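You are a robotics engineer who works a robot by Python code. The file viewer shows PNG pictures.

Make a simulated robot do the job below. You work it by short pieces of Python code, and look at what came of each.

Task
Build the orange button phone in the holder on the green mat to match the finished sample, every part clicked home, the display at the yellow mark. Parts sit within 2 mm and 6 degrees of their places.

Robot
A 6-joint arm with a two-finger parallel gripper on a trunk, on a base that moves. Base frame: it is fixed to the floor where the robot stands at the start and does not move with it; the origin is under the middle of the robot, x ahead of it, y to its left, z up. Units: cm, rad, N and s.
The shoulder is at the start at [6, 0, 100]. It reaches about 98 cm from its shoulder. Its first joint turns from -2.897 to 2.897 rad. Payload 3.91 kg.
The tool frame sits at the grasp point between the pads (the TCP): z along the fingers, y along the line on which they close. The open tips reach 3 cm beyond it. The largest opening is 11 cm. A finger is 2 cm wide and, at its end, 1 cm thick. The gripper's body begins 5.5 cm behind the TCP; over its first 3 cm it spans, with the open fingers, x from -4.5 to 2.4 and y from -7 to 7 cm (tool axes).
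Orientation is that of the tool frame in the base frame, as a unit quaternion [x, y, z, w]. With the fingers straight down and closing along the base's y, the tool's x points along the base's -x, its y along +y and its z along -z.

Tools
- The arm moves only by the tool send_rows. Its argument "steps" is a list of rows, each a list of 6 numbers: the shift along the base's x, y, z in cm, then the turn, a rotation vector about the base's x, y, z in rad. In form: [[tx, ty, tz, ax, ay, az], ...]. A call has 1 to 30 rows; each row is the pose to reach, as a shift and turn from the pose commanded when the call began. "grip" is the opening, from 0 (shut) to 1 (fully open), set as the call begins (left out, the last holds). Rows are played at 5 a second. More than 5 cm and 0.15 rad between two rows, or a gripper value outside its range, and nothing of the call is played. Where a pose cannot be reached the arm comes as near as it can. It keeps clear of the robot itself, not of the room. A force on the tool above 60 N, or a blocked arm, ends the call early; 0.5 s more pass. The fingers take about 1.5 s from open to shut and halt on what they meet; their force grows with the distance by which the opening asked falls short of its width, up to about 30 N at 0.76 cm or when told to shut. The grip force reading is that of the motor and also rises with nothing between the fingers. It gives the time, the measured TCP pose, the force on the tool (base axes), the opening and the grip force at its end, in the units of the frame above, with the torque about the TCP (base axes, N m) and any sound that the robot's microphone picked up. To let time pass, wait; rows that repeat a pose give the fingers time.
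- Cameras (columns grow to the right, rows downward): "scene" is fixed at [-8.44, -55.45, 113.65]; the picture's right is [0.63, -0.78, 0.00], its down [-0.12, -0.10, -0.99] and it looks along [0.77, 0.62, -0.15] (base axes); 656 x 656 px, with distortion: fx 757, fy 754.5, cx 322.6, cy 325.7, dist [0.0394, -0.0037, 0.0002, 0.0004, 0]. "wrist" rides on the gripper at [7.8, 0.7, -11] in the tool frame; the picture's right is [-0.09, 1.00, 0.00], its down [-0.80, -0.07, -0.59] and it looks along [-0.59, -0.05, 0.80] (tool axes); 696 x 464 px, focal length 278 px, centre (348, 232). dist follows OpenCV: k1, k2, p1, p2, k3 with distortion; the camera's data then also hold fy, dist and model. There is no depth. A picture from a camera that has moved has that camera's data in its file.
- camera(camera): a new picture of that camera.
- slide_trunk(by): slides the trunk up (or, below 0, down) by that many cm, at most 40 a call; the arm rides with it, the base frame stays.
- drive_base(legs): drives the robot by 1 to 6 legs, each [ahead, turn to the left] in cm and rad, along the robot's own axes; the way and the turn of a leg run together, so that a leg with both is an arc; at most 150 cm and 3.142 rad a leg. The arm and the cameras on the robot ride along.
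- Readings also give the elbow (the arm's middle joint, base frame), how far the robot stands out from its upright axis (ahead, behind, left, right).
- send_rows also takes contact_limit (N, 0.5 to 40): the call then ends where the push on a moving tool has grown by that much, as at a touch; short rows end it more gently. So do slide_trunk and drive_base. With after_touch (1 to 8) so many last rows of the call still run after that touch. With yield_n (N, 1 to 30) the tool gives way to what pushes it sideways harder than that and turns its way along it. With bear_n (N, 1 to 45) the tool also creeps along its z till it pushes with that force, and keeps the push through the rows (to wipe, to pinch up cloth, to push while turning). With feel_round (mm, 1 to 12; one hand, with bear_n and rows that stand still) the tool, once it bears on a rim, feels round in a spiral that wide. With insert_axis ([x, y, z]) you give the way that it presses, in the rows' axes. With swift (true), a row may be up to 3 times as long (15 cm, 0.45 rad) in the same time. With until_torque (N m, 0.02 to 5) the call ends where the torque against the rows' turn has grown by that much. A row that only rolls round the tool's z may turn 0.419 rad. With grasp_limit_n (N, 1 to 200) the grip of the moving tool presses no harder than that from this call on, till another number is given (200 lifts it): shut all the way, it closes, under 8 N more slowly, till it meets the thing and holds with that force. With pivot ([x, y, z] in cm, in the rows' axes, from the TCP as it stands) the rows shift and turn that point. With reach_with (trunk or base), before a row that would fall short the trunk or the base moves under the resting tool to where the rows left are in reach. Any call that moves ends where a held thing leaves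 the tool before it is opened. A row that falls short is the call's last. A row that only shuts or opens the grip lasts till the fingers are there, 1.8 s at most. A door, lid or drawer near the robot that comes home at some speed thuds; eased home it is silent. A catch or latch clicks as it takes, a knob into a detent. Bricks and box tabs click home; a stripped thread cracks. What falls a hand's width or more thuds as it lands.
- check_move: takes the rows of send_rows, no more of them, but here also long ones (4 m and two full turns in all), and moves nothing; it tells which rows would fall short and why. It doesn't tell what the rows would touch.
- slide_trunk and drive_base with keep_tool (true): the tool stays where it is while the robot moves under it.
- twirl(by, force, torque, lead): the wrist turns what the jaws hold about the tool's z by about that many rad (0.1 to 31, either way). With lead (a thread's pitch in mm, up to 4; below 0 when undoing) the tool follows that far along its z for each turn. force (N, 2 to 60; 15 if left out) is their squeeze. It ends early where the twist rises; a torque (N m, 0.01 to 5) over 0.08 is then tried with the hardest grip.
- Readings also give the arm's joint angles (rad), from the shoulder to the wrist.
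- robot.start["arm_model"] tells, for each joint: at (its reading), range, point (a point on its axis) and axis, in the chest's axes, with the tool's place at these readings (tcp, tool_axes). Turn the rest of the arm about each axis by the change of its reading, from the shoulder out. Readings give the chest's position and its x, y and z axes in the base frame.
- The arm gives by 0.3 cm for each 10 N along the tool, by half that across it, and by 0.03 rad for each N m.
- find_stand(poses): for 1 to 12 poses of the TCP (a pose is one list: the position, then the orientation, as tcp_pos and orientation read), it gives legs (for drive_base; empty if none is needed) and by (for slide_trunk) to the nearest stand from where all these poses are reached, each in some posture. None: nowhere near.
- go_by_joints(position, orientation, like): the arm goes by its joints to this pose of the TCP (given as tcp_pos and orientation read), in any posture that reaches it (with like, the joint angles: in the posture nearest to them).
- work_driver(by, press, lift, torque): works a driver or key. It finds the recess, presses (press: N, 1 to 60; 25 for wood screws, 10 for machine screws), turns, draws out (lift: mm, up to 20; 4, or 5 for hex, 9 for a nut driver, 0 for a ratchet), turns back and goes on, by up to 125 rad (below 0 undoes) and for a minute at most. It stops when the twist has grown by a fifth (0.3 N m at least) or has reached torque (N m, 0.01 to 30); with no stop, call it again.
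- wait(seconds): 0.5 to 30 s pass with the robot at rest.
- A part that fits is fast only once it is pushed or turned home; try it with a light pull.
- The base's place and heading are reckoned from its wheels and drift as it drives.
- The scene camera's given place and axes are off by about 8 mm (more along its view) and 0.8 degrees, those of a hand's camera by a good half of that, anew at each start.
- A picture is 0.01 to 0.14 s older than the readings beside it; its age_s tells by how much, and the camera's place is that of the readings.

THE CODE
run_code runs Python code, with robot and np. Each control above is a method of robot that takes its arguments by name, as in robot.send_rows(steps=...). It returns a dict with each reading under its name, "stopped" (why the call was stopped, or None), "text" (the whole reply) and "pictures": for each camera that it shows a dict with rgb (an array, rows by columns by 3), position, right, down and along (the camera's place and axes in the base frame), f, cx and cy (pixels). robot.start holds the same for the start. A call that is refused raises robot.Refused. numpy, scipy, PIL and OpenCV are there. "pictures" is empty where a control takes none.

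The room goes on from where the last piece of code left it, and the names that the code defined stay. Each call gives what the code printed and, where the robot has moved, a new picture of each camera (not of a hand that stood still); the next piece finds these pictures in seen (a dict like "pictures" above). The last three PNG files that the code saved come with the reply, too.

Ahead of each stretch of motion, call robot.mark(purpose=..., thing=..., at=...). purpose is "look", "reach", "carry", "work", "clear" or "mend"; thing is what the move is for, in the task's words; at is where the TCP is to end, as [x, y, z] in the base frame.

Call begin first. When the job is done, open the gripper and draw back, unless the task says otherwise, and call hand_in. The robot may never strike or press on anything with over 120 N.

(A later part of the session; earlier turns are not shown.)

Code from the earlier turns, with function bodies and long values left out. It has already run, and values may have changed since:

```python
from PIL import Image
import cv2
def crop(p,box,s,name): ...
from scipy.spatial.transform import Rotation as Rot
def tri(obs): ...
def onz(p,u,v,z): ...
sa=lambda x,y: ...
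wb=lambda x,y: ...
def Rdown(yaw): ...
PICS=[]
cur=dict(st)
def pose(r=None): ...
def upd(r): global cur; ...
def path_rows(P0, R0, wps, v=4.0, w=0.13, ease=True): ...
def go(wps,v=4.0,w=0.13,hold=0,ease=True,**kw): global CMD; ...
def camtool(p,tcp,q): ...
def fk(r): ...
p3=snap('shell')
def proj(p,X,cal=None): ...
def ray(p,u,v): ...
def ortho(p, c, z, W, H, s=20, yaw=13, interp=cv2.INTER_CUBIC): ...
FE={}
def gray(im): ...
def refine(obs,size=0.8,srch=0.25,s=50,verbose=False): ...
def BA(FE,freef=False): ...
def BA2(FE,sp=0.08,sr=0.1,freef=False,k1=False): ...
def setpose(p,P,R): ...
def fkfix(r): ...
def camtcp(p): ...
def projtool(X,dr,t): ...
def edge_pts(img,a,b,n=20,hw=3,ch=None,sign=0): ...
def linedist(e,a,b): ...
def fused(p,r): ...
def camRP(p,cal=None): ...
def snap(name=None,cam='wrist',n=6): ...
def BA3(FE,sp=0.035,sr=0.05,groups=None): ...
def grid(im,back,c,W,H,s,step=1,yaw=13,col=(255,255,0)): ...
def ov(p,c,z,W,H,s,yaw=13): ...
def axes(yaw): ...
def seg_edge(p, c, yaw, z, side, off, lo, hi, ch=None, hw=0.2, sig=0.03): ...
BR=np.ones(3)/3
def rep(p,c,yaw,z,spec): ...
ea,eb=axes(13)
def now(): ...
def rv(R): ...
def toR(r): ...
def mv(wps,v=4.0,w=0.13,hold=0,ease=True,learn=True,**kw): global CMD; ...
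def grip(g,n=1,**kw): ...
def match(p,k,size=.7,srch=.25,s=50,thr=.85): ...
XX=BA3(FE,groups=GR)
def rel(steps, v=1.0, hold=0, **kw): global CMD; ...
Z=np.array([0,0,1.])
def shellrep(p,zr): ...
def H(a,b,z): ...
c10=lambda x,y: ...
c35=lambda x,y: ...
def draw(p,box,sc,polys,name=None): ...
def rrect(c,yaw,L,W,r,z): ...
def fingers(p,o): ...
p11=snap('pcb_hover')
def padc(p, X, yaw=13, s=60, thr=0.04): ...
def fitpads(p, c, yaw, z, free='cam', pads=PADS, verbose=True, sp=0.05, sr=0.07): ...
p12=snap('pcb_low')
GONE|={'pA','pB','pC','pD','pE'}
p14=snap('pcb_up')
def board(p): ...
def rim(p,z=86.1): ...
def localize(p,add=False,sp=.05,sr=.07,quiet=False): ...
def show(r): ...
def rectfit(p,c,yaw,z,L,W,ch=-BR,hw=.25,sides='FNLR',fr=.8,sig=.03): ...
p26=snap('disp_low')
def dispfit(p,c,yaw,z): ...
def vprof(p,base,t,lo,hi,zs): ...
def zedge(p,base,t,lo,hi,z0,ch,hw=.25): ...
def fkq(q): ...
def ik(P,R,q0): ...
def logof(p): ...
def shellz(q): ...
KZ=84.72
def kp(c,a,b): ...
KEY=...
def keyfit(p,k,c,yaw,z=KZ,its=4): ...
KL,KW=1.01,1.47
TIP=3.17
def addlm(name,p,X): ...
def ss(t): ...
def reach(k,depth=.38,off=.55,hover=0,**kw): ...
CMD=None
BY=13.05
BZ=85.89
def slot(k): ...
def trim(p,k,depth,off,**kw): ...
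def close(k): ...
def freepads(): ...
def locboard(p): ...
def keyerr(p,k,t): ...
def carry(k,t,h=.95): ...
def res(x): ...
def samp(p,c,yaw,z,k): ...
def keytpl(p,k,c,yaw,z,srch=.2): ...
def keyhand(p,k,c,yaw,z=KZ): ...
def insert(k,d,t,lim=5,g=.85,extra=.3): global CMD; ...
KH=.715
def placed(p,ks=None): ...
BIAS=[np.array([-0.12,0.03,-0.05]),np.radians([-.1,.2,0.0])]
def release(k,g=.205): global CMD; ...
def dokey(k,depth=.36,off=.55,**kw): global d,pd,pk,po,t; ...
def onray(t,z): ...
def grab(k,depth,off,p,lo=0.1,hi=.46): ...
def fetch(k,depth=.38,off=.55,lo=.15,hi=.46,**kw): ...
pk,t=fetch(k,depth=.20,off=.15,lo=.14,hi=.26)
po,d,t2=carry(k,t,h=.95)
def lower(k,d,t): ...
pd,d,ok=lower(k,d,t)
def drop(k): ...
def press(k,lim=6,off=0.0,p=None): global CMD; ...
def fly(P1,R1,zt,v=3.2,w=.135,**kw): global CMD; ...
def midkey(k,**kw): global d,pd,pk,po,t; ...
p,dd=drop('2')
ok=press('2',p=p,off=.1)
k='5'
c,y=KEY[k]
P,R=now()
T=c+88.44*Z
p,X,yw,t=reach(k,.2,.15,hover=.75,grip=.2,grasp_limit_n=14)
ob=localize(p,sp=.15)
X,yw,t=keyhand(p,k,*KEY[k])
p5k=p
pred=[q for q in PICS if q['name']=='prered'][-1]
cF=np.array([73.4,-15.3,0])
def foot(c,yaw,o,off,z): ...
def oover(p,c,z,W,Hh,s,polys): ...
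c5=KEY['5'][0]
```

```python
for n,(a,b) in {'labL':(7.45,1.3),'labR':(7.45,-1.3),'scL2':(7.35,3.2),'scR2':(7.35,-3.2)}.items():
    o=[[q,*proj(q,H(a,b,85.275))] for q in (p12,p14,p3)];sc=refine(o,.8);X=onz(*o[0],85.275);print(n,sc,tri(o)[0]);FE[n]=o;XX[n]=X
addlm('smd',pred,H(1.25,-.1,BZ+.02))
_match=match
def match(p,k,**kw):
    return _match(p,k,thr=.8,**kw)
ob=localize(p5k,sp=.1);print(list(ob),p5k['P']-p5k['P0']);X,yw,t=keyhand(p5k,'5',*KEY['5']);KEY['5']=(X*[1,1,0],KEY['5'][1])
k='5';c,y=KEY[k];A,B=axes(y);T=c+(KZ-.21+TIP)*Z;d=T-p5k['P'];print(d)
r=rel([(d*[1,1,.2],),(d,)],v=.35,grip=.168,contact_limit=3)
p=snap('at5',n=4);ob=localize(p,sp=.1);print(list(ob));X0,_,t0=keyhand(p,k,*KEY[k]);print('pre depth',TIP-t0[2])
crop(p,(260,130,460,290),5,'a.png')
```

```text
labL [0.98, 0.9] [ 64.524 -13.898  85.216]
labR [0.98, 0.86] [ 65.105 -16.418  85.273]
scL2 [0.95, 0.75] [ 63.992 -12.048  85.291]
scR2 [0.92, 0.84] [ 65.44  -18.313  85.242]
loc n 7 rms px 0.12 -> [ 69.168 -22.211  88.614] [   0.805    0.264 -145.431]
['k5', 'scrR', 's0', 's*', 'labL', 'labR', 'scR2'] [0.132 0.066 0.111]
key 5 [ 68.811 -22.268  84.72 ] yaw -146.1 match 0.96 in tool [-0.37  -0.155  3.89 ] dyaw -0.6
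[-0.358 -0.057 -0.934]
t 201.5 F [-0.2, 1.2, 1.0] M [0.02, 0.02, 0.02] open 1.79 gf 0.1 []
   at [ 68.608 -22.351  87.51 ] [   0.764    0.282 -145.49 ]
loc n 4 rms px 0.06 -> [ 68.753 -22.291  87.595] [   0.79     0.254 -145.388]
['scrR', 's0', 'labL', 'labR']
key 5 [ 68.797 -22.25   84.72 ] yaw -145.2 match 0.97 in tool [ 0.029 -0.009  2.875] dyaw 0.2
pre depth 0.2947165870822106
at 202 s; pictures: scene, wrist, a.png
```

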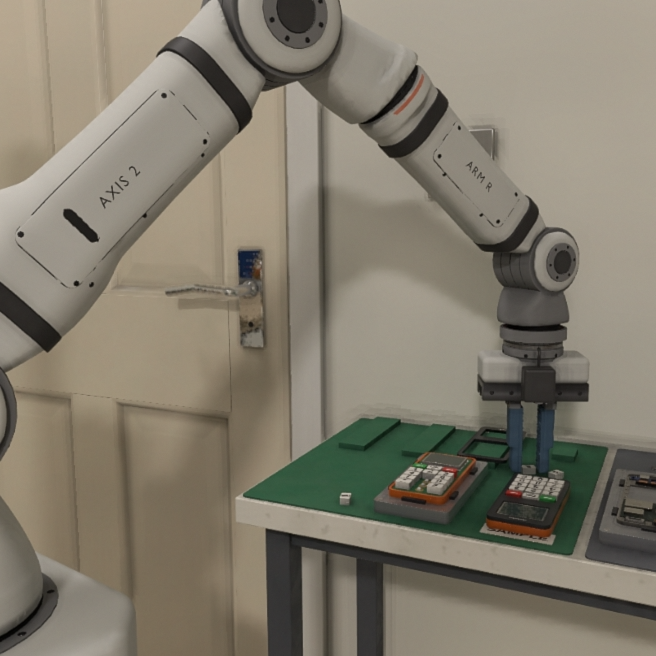

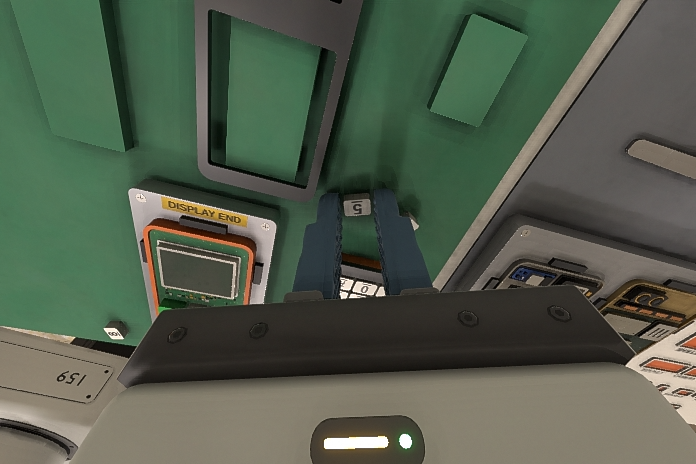

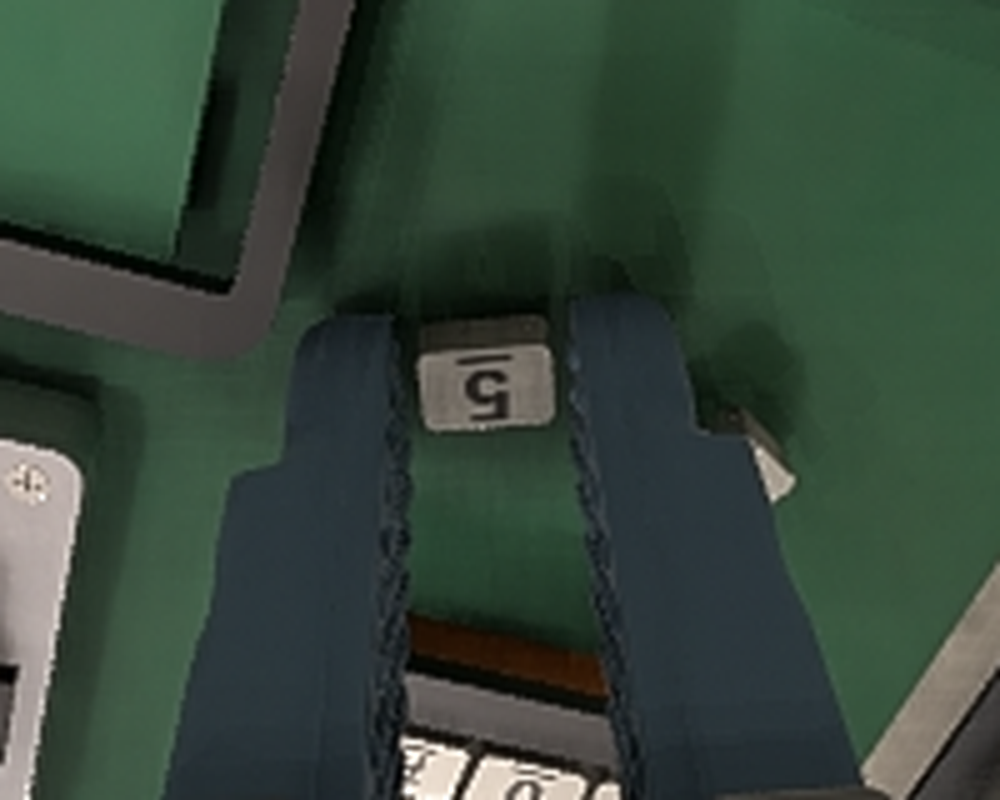

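```python
def grab2(k,depth,p,t0,lo,hi):
    if not lo<=TIP-t0[2]<=hi:
        rel([(np.array([0,0,.75*((TIP-depth)-t0[2])]),)],v=.3)
        p=snap('at'+k,n=4);localize(p,sp=.1)
    X0,_,t0=keyhand(p,k,*KEY[k]);print('   pre depth',round(TIP-t0[2],2))
    r=grip(0.04,1);p=snap('in'+k,n=4);GONE.add('k'+k);localize(p,sp=.1)
    X1,_,t1=keyhand(p,k,*KEY[k]);A,B=axes(KEY[k][1])
    e0=abs(onray(t1,t0[2])[0]-t0[0]);e1=abs((X1-X0)@A);w=(e1+.003)**2/((e0+.003)**2+(e1+.003)**2)
    t=onray(t1,w*t0[2]+(1-w)*t1[2]);t[1]=0;print('   e0,e1',round(e0,3),round(e1,3),'t',t,'depth',round(TIP-t[2],2));return p,t
pk,t=grab2('5',.2,p,t0,.14,.26)
assert 1.25<cur['opening']<1.5 and TIP-t[2]>.1
po,d,t2=carry('5',t,h=.95)
sOK=[q for q in PICS if q['name']=='s'][-2];s=snap('s','scene')
def scenez(s,X):
    return [zedge(s,X-.505*ea,eb,lo,hi,X[2]-KH,BR,.22) for lo,hi in((-.2,.2),(.2,.55))],round(X[2]-KH,3)
print('OK',scenez(sOK,np.array([57.558,-16.84,87.609])));X=po['P']+po['R'].apply(t);print('5',scenez(s,X))
draw(s,(405,445,455,490),20,[(rrect(X,13,KL,KW,.15,X[2]),(255,255,0)),(rrect(X,13,KL,KW,.15,X[2]-KH),(255,0,255))],'b.png');
```

```text
t 202.2 F [0.2, 0.5, 0.0] M [-0.01, -0.01, -0.01] open 1.79 gf 0.0 []
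   at [ 68.658 -22.386  87.66 ] [   0.846    0.215 -145.569]
loc n 5 rms px 0.18 -> [ 68.767 -22.305  87.679] [   0.846    0.315 -145.465]
key 5 [ 68.806 -22.268  84.72 ] yaw -146.0 match 0.96 in tool [ 0.018 -0.006  2.959] dyaw -0.5
   pre depth 0.21
t 203.0 F [0.0, -0.3, -0.1] M [0.01, 0.01, 0.05] open 1.37 gf 12.0 ['mean force: [-0.28, -0.19, 0.29]']
loc n 7 rms px 0.19 -> [ 68.769 -22.288  87.63 ] [   0.911    0.171 -145.381]
key 5 [ 68.809 -22.258  84.72 ] yaw -145.5 match 0.94 in tool [ 0.015 -0.006  2.911] dyaw -0.1
   e0,e1 0.032 0.008 t [0.012 0.    2.915] depth 0.25
t 208.6 F [1.1, 0.3, -0.3] M [0.0, -0.01, -0.02] open 1.37 gf 11.4 []
   at [ 55.092 -17.366  90.498] err [0.037 0.036 0.027] [ 0.166  0.035 -0.027]
loc 19 + 2 pads, rms 0.08 [ 55.062 -17.389  90.507] [ 0.211  0.001 12.954]
key 5 off a 0.011 b 0.022 above seat 0.986 yaw -0.10
key 5 [ 55.052 -17.383  87.591] yaw 13.0 match 0.86 in tool [ 0.01  -0.002  2.915] dyaw 0.0
OK ([np.float64(86.939), np.float64(86.969)], np.float64(86.894))
5 ([np.float64(86.896), np.float64(86.916)], np.float64(86.876))
at 209 s; pictures: scene, wrist, b.png
```

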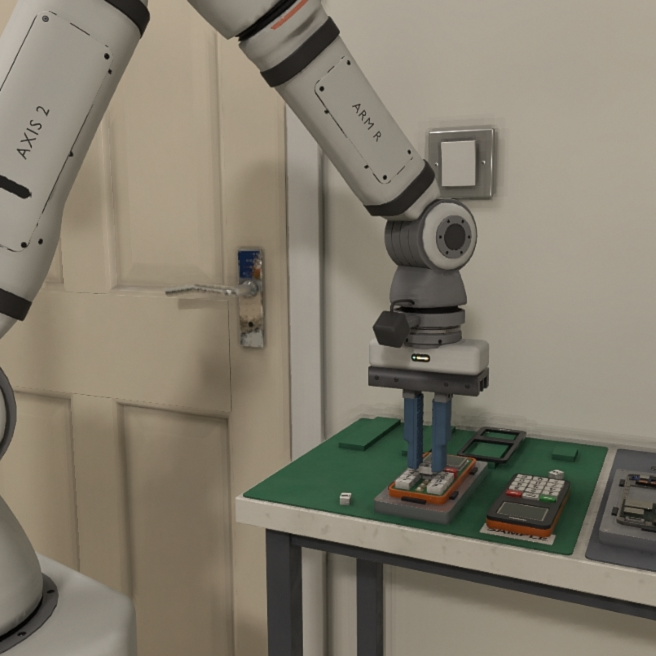

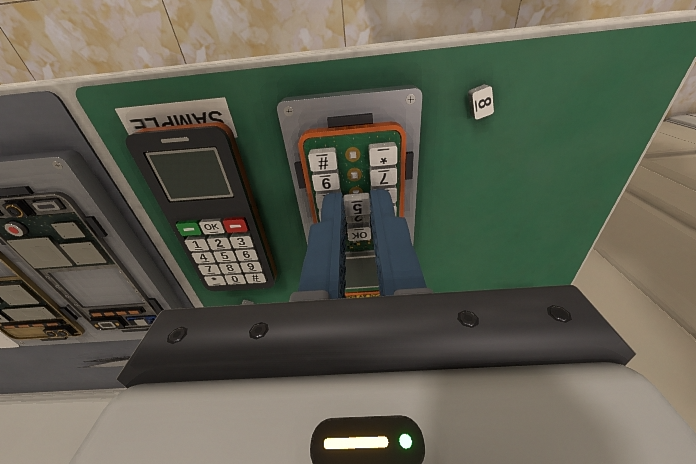

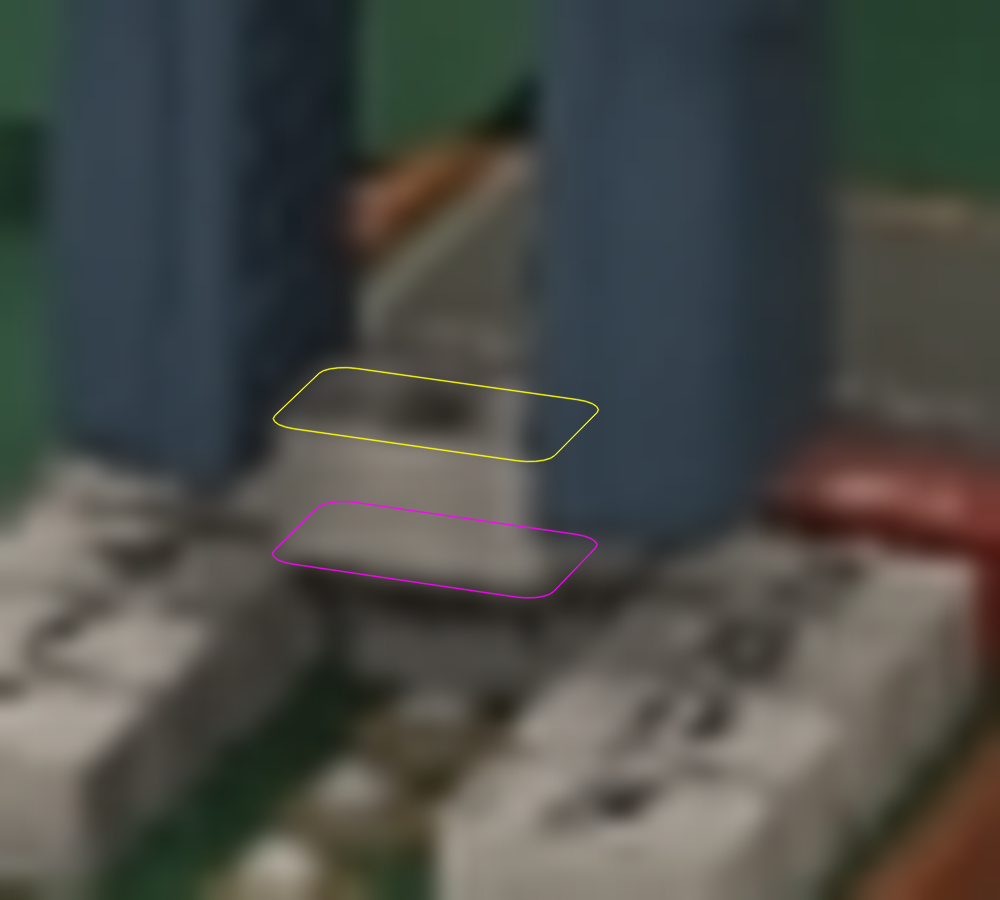

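```python
k='5';pd,d,ok=lower(k,d,t);print('tips above key tops',round(pd['P'][2]-TIP-BZ-KH,3));placed(pd,['OK','2'])
```

```text
t 210.8 F [0.1, -0.2, 1.3] M [-0.03, 0.0, 0.02] open 1.37 gf 11.6 ['stopped in row 8: the force on the tool changed by as much as was asked']
loc 19 + 2 pads, rms 0.1 [ 55.078 -17.477  89.782] [ 0.17   0.03  12.869]
key 5 off a 0.005 b -0.070 above seat 0.262 yaw -0.18
key 5 [ 55.068 -17.472  86.867] yaw 13.0 match 0.86 in tool [ 0.008 -0.001  2.915] dyaw 0.1
tips above key tops 0.007
placed: OK(-0.01,-0.01,1,m0.79) 2(-0.02,-0.00,-1,m0.67)
at 211 s; pictures: scene, wrist
```

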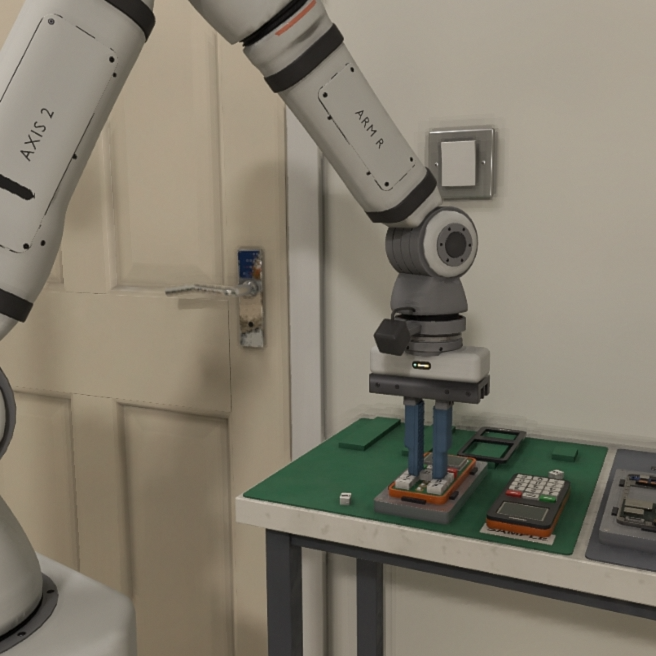

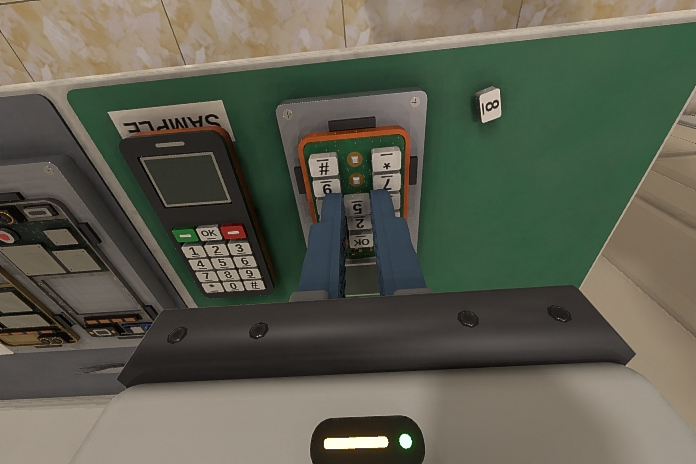

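```python
def nudge(k,d,t,tol=.045):
    for it in range(3):
        if np.linalg.norm(d[:2])<tol: return d
        rel([(d*[.85,.85,0]+(.02*Z if it==0 else 0),)],v=.2,hold=1);p=snap('nud'+k,n=4);locboard(p);d=keyerr(p,k,t)
    return d
d=nudge(k,d,t)
```

```text
t 211.5 F [0.4, 0.1, 0.8] M [0.0, -0.03, 0.01] open 1.37 gf 11.7 []
   at [ 55.101 -17.402  89.773] [ 0.168  0.017 12.947]
loc 19 + 2 pads, rms 0.09 [ 55.079 -17.475  89.781] [ 0.167  0.027 12.872]
key 5 off a 0.007 b -0.068 above seat 0.260 yaw -0.18
t 212.2 F [-0.6, -0.1, -0.5] M [0.0, -0.01, -0.04] open 1.37 gf 11.2 []
   at [ 54.994 -17.341  89.83 ] [ 0.188  0.052 12.867]
loc 19 + 2 pads, rms 0.07 [ 55.019 -17.39   89.875] [ 0.181  0.018 12.891]
key 5 off a -0.032 b 0.029 above seat 0.355 yaw -0.16
at 212 s; pictures: scene, wrist
```

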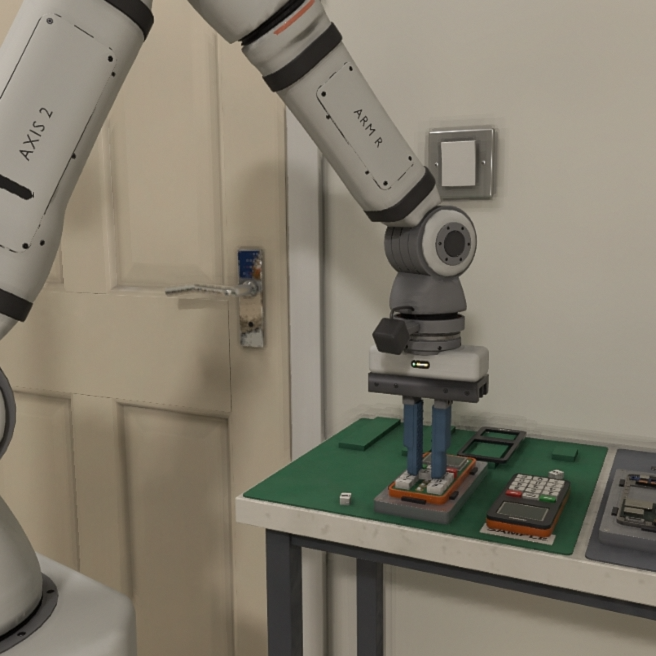

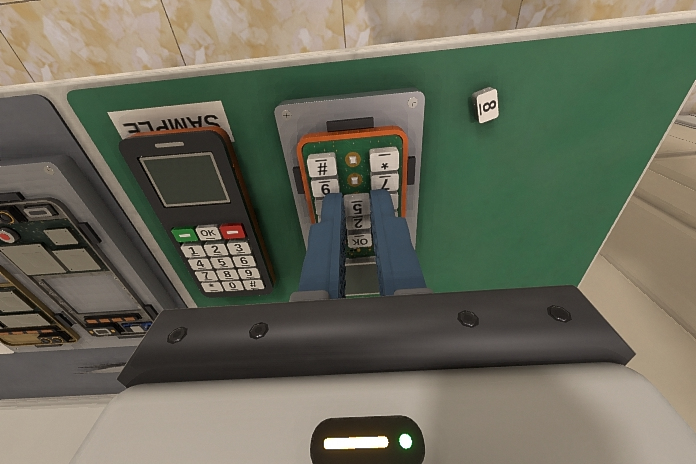

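```python
p,dd=drop('5');crop(p,(300,150,420,260),8,'a.png')
assert np.linalg.norm(dd)<.06
ok=press('5',p=p,off=.1);print(ok)
```

```text
t 213.4 F [0.0, -0.1, 0.0] M [0.04, 0.0, 0.0] open 2.09 gf 0.0 ['mean force: [0.01, 0.02, 0.25]']
loc 18 + 2 pads, rms 0.08 [ 55.061 -17.396  89.808] [ 0.216  0.043 12.888]
loose key (taken 1.2 mm proud): a -0.006 b -0.006 yaw 0.5 match 0.96
t 214.2 F [0.6, 0.0, -0.1] M [0.03, -0.01, 0.01] open 1.92 gf 0.1 []
   at [ 54.886 -17.315  90.188] [ 0.228  0.156 12.868]
t 217.1 F [-0.8, -0.8, -0.8] M [0.04, -0.01, 0.01] open 0.02 gf 22.8 ['a touch in row 9; it went on from row 10', 'heard: snap']
   at [ 54.787 -17.313  89.998]
True
at 217 s; pictures: scene, wrist, a.png
```

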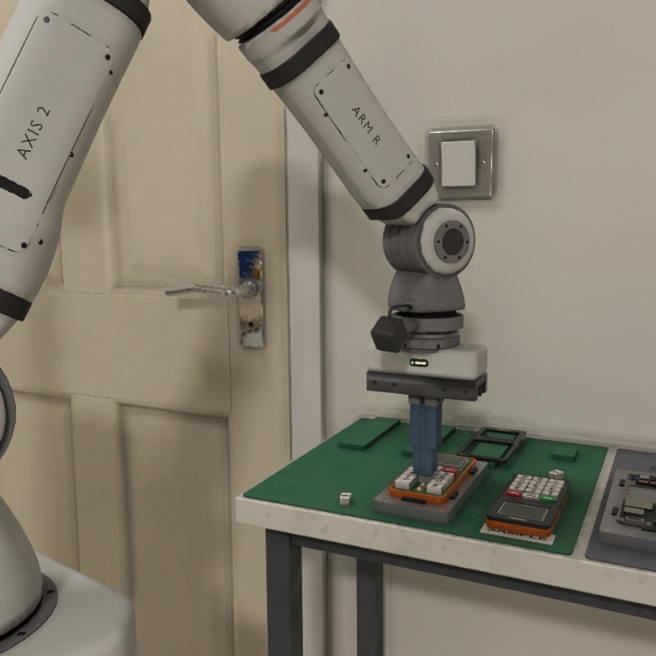

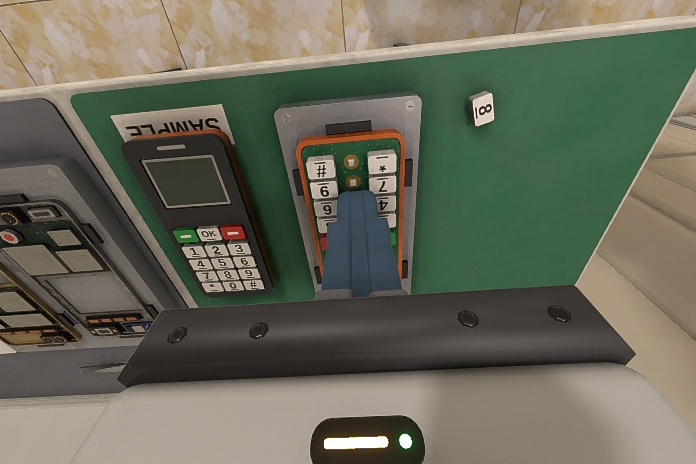

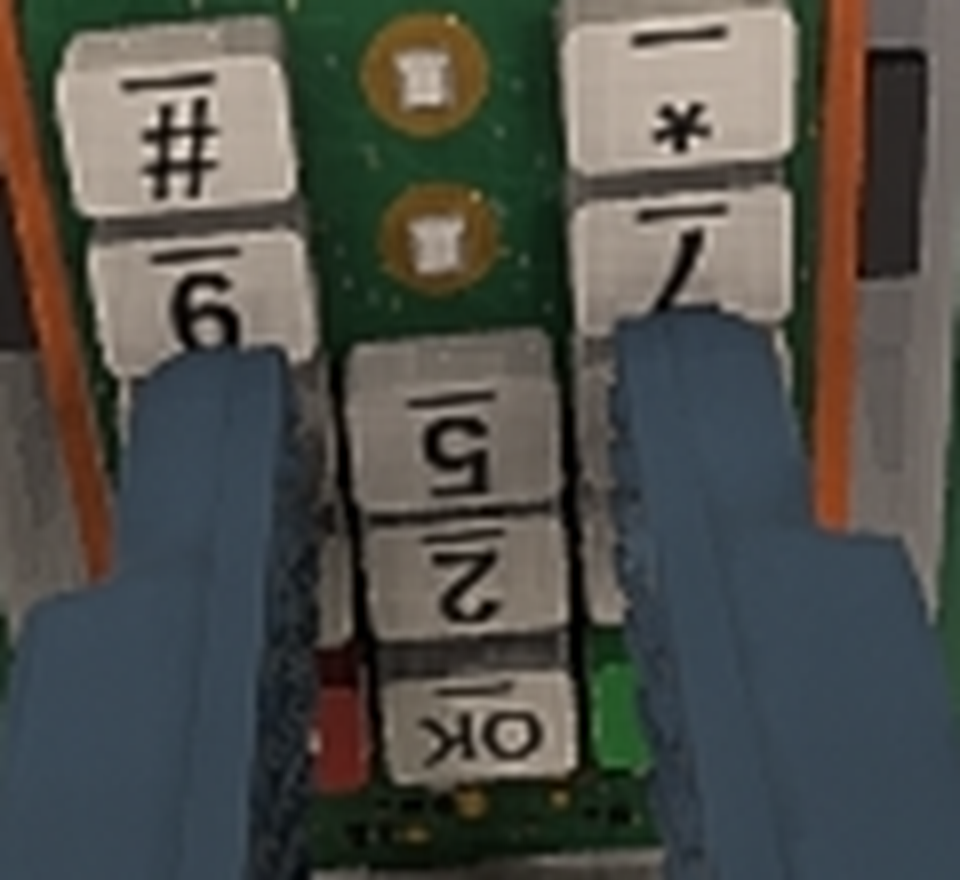

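```python
def midkey2(k):
    global pk,po,pd,t,d
    p,X,yw,t=reach(k,.21,.1,hover=.75,grip=.2,grasp_limit_n=14)
    ob=localize(p,sp=.1);X,yw,t=keyhand(p,k,*KEY[k]);KEY[k]=(X*[1,1,0],KEY[k][1])
    trim(p,k,.21,.1);p=snap('at'+k,n=4);ob=localize(p,sp=.1);print(list(ob or []));X0,_,t0=keyhand(p,k,*KEY[k])
    pk,t=grab2(k,.21,p,t0,.14,.28)
    assert 1.25<cur['opening']<1.5 and TIP-t[2]>.1
    po,d,t2=carry(k,t,h=.95)
    s=snap('s','scene');X=po['P']+po['R'].apply(t);print('scene bottom',scenez(s,X))
    assert abs(t2[0]-t[0])<.04 and np.linalg.norm(d[:2])<.35,'key moved'
    pd,d,ok=lower(k,d,t);print('tips above key tops',round(pd['P'][2]-TIP-BZ-KH,3))
midkey2('8');placed(pd,['OK','2','5'])
```

```text
t 221.6 F [-0.4, 0.2, -0.4] M [0.01, 0.01, 0.0] open 2.19 gf 0.0 []
   at [ 49.482 -11.448  88.439] err [ 0.055 -0.057  0.009] [ 0.058 -0.658 -0.161]
loc n 8 rms px 0.11 -> [ 49.511 -11.569  88.479] [ -0.758  -0.621 119.131]
key 8 [ 49.385 -11.306  84.72 ] yaw 120.0 match 0.81 in tool [-0.309  0.032  3.757] dyaw 0.9
loc n 8 rms px 0.13 -> [ 49.512 -11.571  88.483] [ -0.726  -0.619 119.143]
key 8 [ 49.384 -11.305  84.72 ] yaw 120.2 match 0.81 in tool [-0.311  0.032  3.761] dyaw 1.0
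t 222.6 F [0.0, 0.2, 0.4] M [-0.01, -0.02, 0.01] open 2.19 gf 0.0 []
   at [ 49.409 -11.358  87.62 ] [ -0.603  -0.444 119.074]
loc n 7 rms px 0.13 -> [ 49.48  -11.465  87.689] [ -0.784  -0.571 119.17 ]
['k8', 'Pgreen', 'P1', 'P4', 'P7', 'P*', 'labL']
key 8 [ 49.374 -11.3    84.72 ] yaw 120.0 match 0.83 in tool [-0.213  0.05   2.967] dyaw 0.9
key 8 [ 49.374 -11.3    84.72 ] yaw 120.0 match 0.83 in tool [-0.213  0.05   2.967] dyaw 0.9
   pre depth 0.2
t 223.7 F [-0.4, -0.4, 1.1] M [0.0, -0.02, -0.02] open 1.38 gf 14.4 ['mean force: [-0.29, 0.09, 0.14]']
loc n 7 rms px 0.11 -> [ 49.486 -11.467  87.64 ] [ -0.825  -0.571 119.161]
key 8 [ 49.434 -11.288  84.72 ] yaw 119.0 match 0.9 in tool [-0.2   -0.004  2.919] dyaw -0.2
   e0,e1 0.017 0.019 t [-0.216  0.     2.945] depth 0.23
t 227.8 F [0.7, -0.2, 0.0] M [0.02, -0.04, -0.03] open 1.38 gf 14.4 []
   at [ 53.773 -17.768  90.641] err [ 0.11  -0.043  0.141] [-0.307  0.035  0.168]
loc 15 + 1 pads, rms 0.08 [ 53.777 -17.784  90.655] [-0.281  0.099 13.145]
key 8 off a 0.091 b -0.097 above seat 1.105 yaw 0.09
key 8 [ 53.978 -17.749  87.71 ] yaw 12.1 match 0.88 in tool [-0.21   0.002  2.945] dyaw -1.0
scene bottom ([np.float64(87.03), np.float64(87.03)], np.float64(86.995))
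t 229.9 F [0.4, -0.2, 1.0] M [0.03, -0.01, 0.01] open 1.38 gf 14.3 ['stopped in row 8: the force on the tool changed by as much as was asked']
loc 14 + 1 pads, rms 0.11 [ 53.727 -17.749  89.781] [-0.249  0.069 13.202]
key 8 off a 0.052 b -0.050 above seat 0.231 yaw 0.15
key 8 [ 53.931 -17.713  86.836] yaw 12.1 match 0.89 in tool [-0.211  0.001  2.945] dyaw -1.2
tips above key tops 0.006
placed: OK(-0.01,-0.01,1,m0.90) 2(-0.01,-0.02,1,m0.79) 5(-0.01,-0.03,1,m0.70)
at 230 s; pictures: scene, wrist
```

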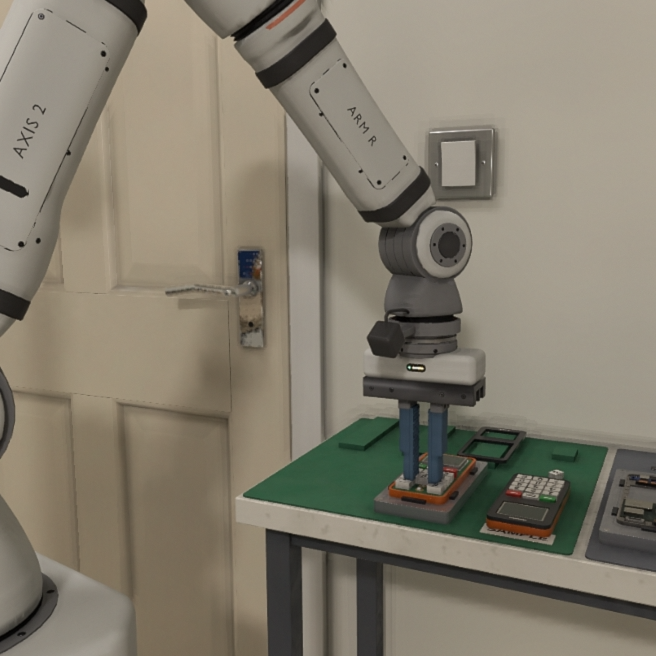

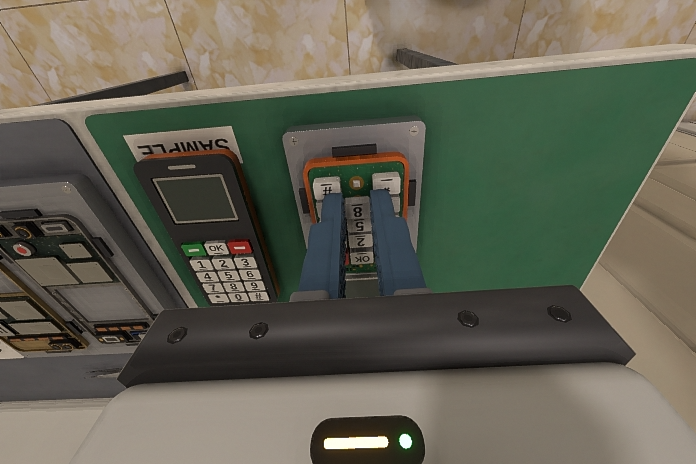

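```python
def press(k,lim=6,off=0.0,p=None):
    global CMD
    P=p['P'];A,B=axes(BY);T=slot(k)-off*A+(BZ+KH+TIP)*Z
    robot.mark(purpose='work',thing='key '+k,at=[float(a) for a in T])
    d=T+.5*Z-P
    r=rel([(d,)],v=.7,ease=False);h=now()[0][2]-T[2];zs=np.r_[.02,np.arange(.12,h+.75,.11)]
    rows=[[0,0,-z,0,0,0] for z in zs]+[[0,0,-zs[-1]+.6,0,0,0],[0,0,-zs[-1]+1.3,0,0,0]]
    r=upd(robot.send_rows(steps=[[float(a) for a in x] for x in rows],grip=0.0,grasp_limit_n=200,contact_limit=lim,after_touch=2));CMD=None
    print('   at',now()[0]);return 'snap' in r['text']
p,dd=drop('8');crop(p,(300,150,420,260),8,'a.png')
assert np.linalg.norm(dd)<.06
ok=press('8',p=p,off=.1);print(ok)
```

```text
t 230.7 F [0.0, -0.1, 0.7] M [0.0, -0.02, 0.03] open 1.89 gf 0.1 ['mean force: [-0.03, 0.01, 0.82]']
loc 14 + 1 pads, rms 0.11 [ 53.726 -17.745  89.796] [-0.175  0.079 13.21 ]
loose key (taken 1.2 mm proud): a 0.005 b -0.012 yaw -0.2 match 0.95
t 231.4 F [0.5, -0.4, -0.7] M [-0.03, 0.04, 0.0] open 1.89 gf 0.0 []
   at [ 53.781 -17.695  90.208] [-0.254  0.077 13.24 ]
t 234.5 F [0.0, 1.4, 0.5] M [-0.05, -0.01, 0.03] open 0.0 gf 23.8 ['a touch in row 9; it went on from row 12', 'heard: snap']
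   at [ 53.662 -17.664  90.89 ]
True
at 235 s; pictures: scene, wrist, a.png
```

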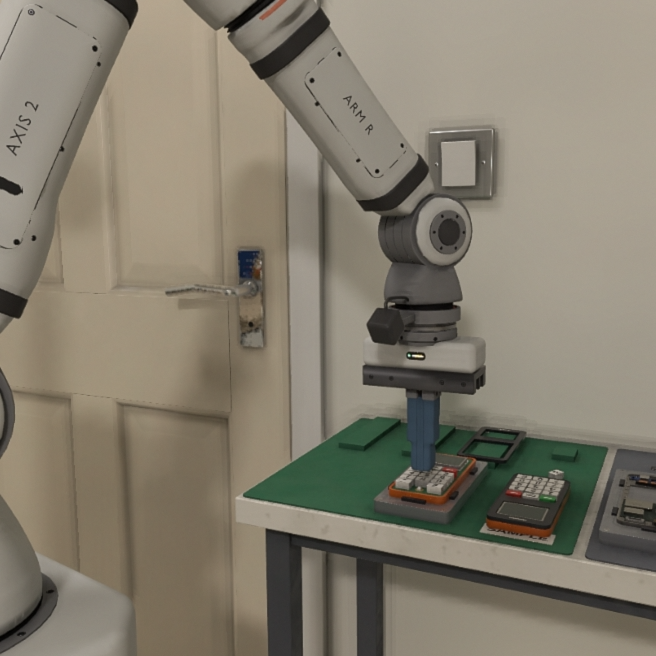

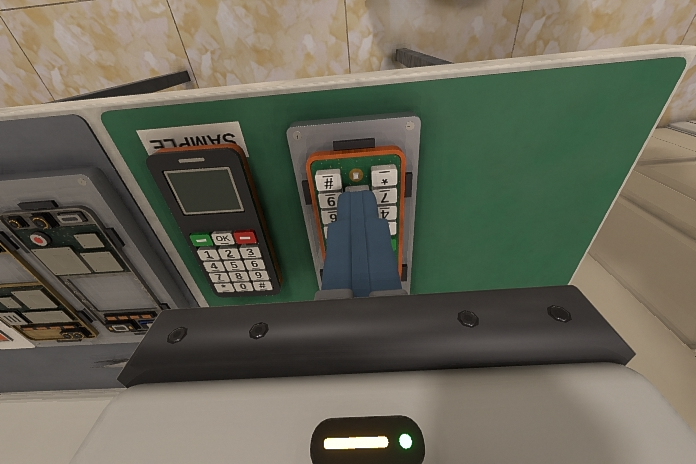

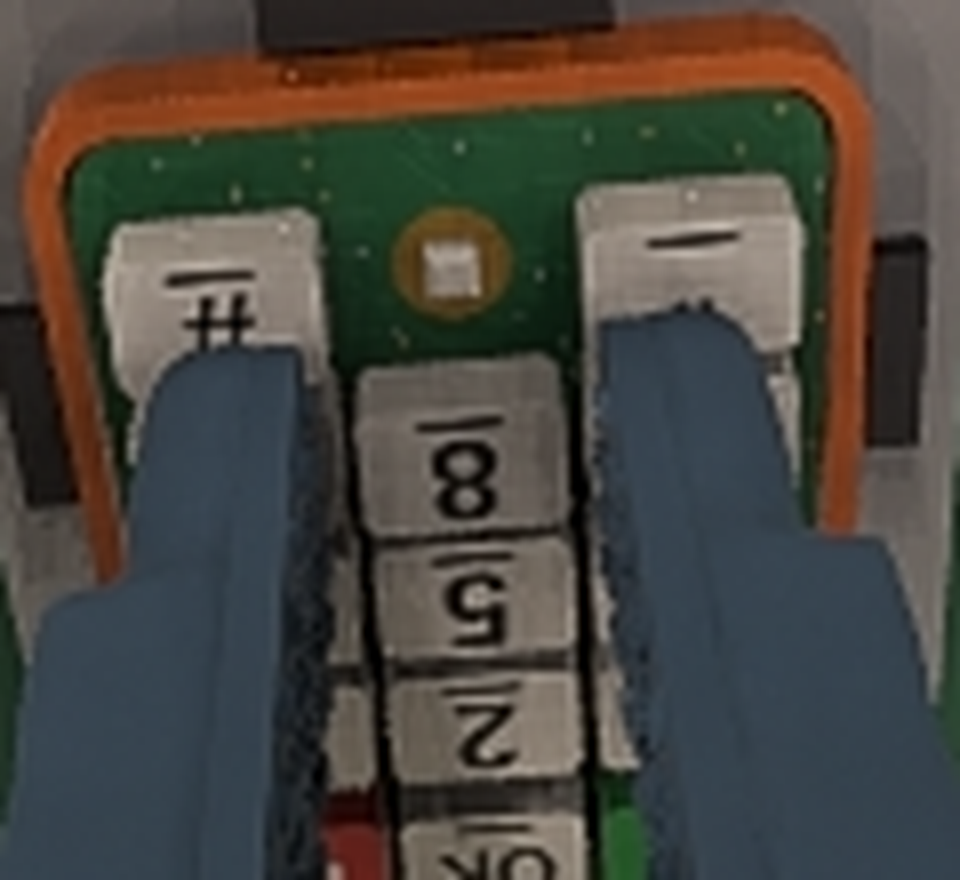

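```python
midkey2('0');placed(pd,['OK','2','5','8'])
```

```text
t 237.4 F [-0.3, -0.2, 0.5] M [0.02, -0.01, -0.01] open 2.19 gf 0.1 []
   at [ 68.962 -25.579  88.582] err [ 0.057 -0.092  0.152] [ 0.067  0.179 -0.27 ]
loc n 21 rms px 0.13 -> [ 69.022 -25.647  88.57 ] [ 0.122  0.03  73.209]
key 0 [ 68.925 -25.383  84.72 ] yaw 75.1 match 0.87 in tool [-0.222  0.162  3.851] dyaw 1.9
loc n 20 rms px 0.13 -> [ 69.018 -25.641  88.552] [ 0.164  0.056 73.216]
key 0 [ 68.915 -25.385  84.72 ] yaw 75.1 match 0.86 in tool [-0.211  0.162  3.833] dyaw 1.9
t 238.7 F [-0.3, 0.7, -0.7] M [0.01, -0.01, 0.01] open 2.19 gf 0.0 []
   at [ 68.86  -25.367  87.681] [ 0.059  0.049 73.164]
loc n 18 rms px 0.14 -> [ 68.915 -25.43   87.694] [ 0.05   0.004 73.179]
['s0', 's9', 's1', 's3', 'sOK', 'sred', 'sgr', 's*', 's5', 'dc1', 'k0', 'Pgreen', 'P1', 'P4', 'P7', 'P3', 'P6', 'P9']
key 0 [ 68.93  -25.385  84.72 ] yaw 76.2 match 0.88 in tool [-0.046 -0.003  2.974] dyaw 3.0
key 0 [ 68.93  -25.385  84.72 ] yaw 76.2 match 0.88 in tool [-0.046 -0.003  2.974] dyaw 3.0
   pre depth 0.2
t 240.0 F [-0.8, 0.0, -0.5] M [0.03, 0.02, 0.01] open 1.39 gf 15.1 ['mean force: [0.1, -0.04, -0.01]']
loc n 18 rms px 0.16 -> [ 68.935 -25.401  87.691] [ 0.103 -0.181 73.183]
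key 0 [ 68.966 -25.282  84.72 ] yaw 74.0 match 0.81 in tool [-0.113  0.006  2.972] dyaw 0.8
   e0,e1 0.069 0.11 t [-0.114  0.     2.974] depth 0.2
t 243.1 F [-0.2, -0.1, 0.4] M [0.02, -0.01, 0.03] open 1.39 gf 14.4 []
   at [ 52.64  -17.847  90.667] err [0.046 0.125 0.138] [ 0.044  0.025 -0.252]
loc 13 + 0 pads, rms 0.06 [ 52.684 -17.92   90.654] [ 0.032  0.018 12.821]
key 0 off a 0.099 b 0.032 above seat 1.075 yaw -0.23
key 0 [ 52.788 -17.896  87.68 ] yaw 13.3 match 0.87 in tool [-0.107 -0.001  2.974] dyaw 0.5
scene bottom ([np.float64(87.045), np.float64(87.05)], np.float64(86.965))
t 245.3 F [0.2, 0.5, 0.9] M [0.01, 0.01, 0.02] open 1.39 gf 14.4 ['stopped in row 9: the force on the tool changed by as much as was asked']
loc 12 + 0 pads, rms 0.08 [ 52.602 -18.025  89.781] [ 0.028 -0.069 12.872]
key 0 off a -0.000 b -0.053 above seat 0.202 yaw -0.18
key 0 [ 52.71  -18.001  86.807] yaw 13.9 match 0.88 in tool [-0.107 -0.001  2.974] dyaw 1.0
tips above key tops 0.006
placed: OK(-0.02,-0.01,0,m0.94) 2(-0.01,-0.01,-0,m0.88) 5(-0.01,-0.03,1,m0.78) 8(-0.01,-0.02,1,m0.70)
at 245 s; pictures: scene, wrist
```

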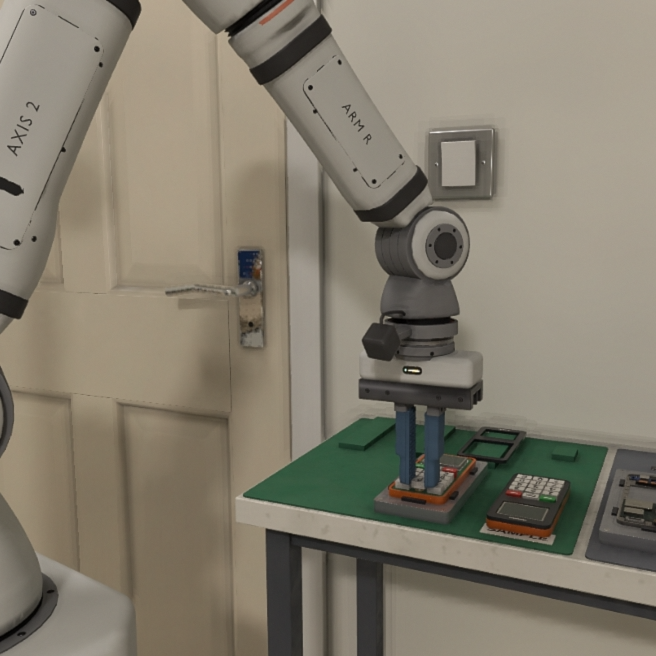

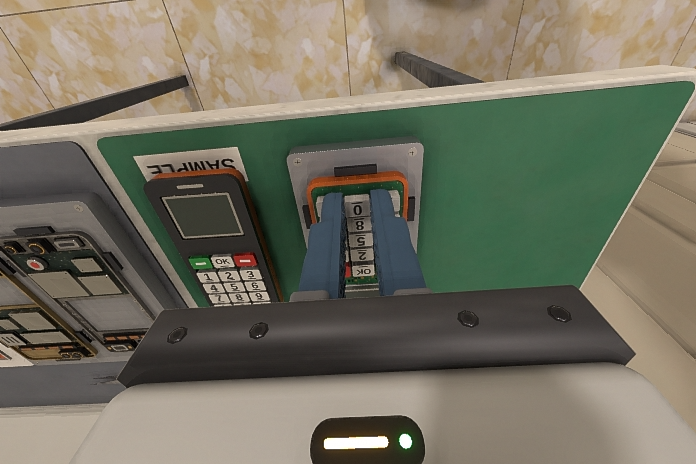

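```python
p,dd=drop('0');crop(p,(300,150,420,260),8,'a.png')
assert np.linalg.norm(dd)<.06
ok=press('0',p=p,off=.1);print(ok)
cF=np.array([73.36,-15.25,0])
Image.fromarray(np.hstack([ov(q,cF,85.05,8,15,60) for q in (p3,p11,p26,pred)])).save('b.png')
s=snap('s','scene');crop(s,(450,415,535,475),14,'c.png')
```

```text
t 246.1 F [0.3, 0.9, 1.2] M [0.02, -0.01, 0.01] open 1.87 gf 0.0 ['mean force: [0.09, 0.02, 0.84]']
loc 11 + 0 pads, rms 0.09 [ 52.601 -18.027  89.79 ] [ 0.05  -0.052 12.893]
loose key (taken 1.2 mm proud): a 0.001 b 0.005 yaw 0.9 match 0.95
t 246.6 F [0.1, 0.0, -0.3] M [0.0, 0.01, 0.01] open 1.87 gf 0.0 []
   at [ 52.614 -17.979  90.281] [-0.016 -0.117 12.913]
t 250.3 F [0.0, 0.0, 0.1] M [0.01, 0.02, -0.01] open 0.0 gf 23.0 ['a touch in row 10; it went on from row 13', 'heard: snap']
   at [ 52.54  -17.92   91.021]
True
at 250 s; pictures: scene, wrist, a.png, b.png, c.png
```

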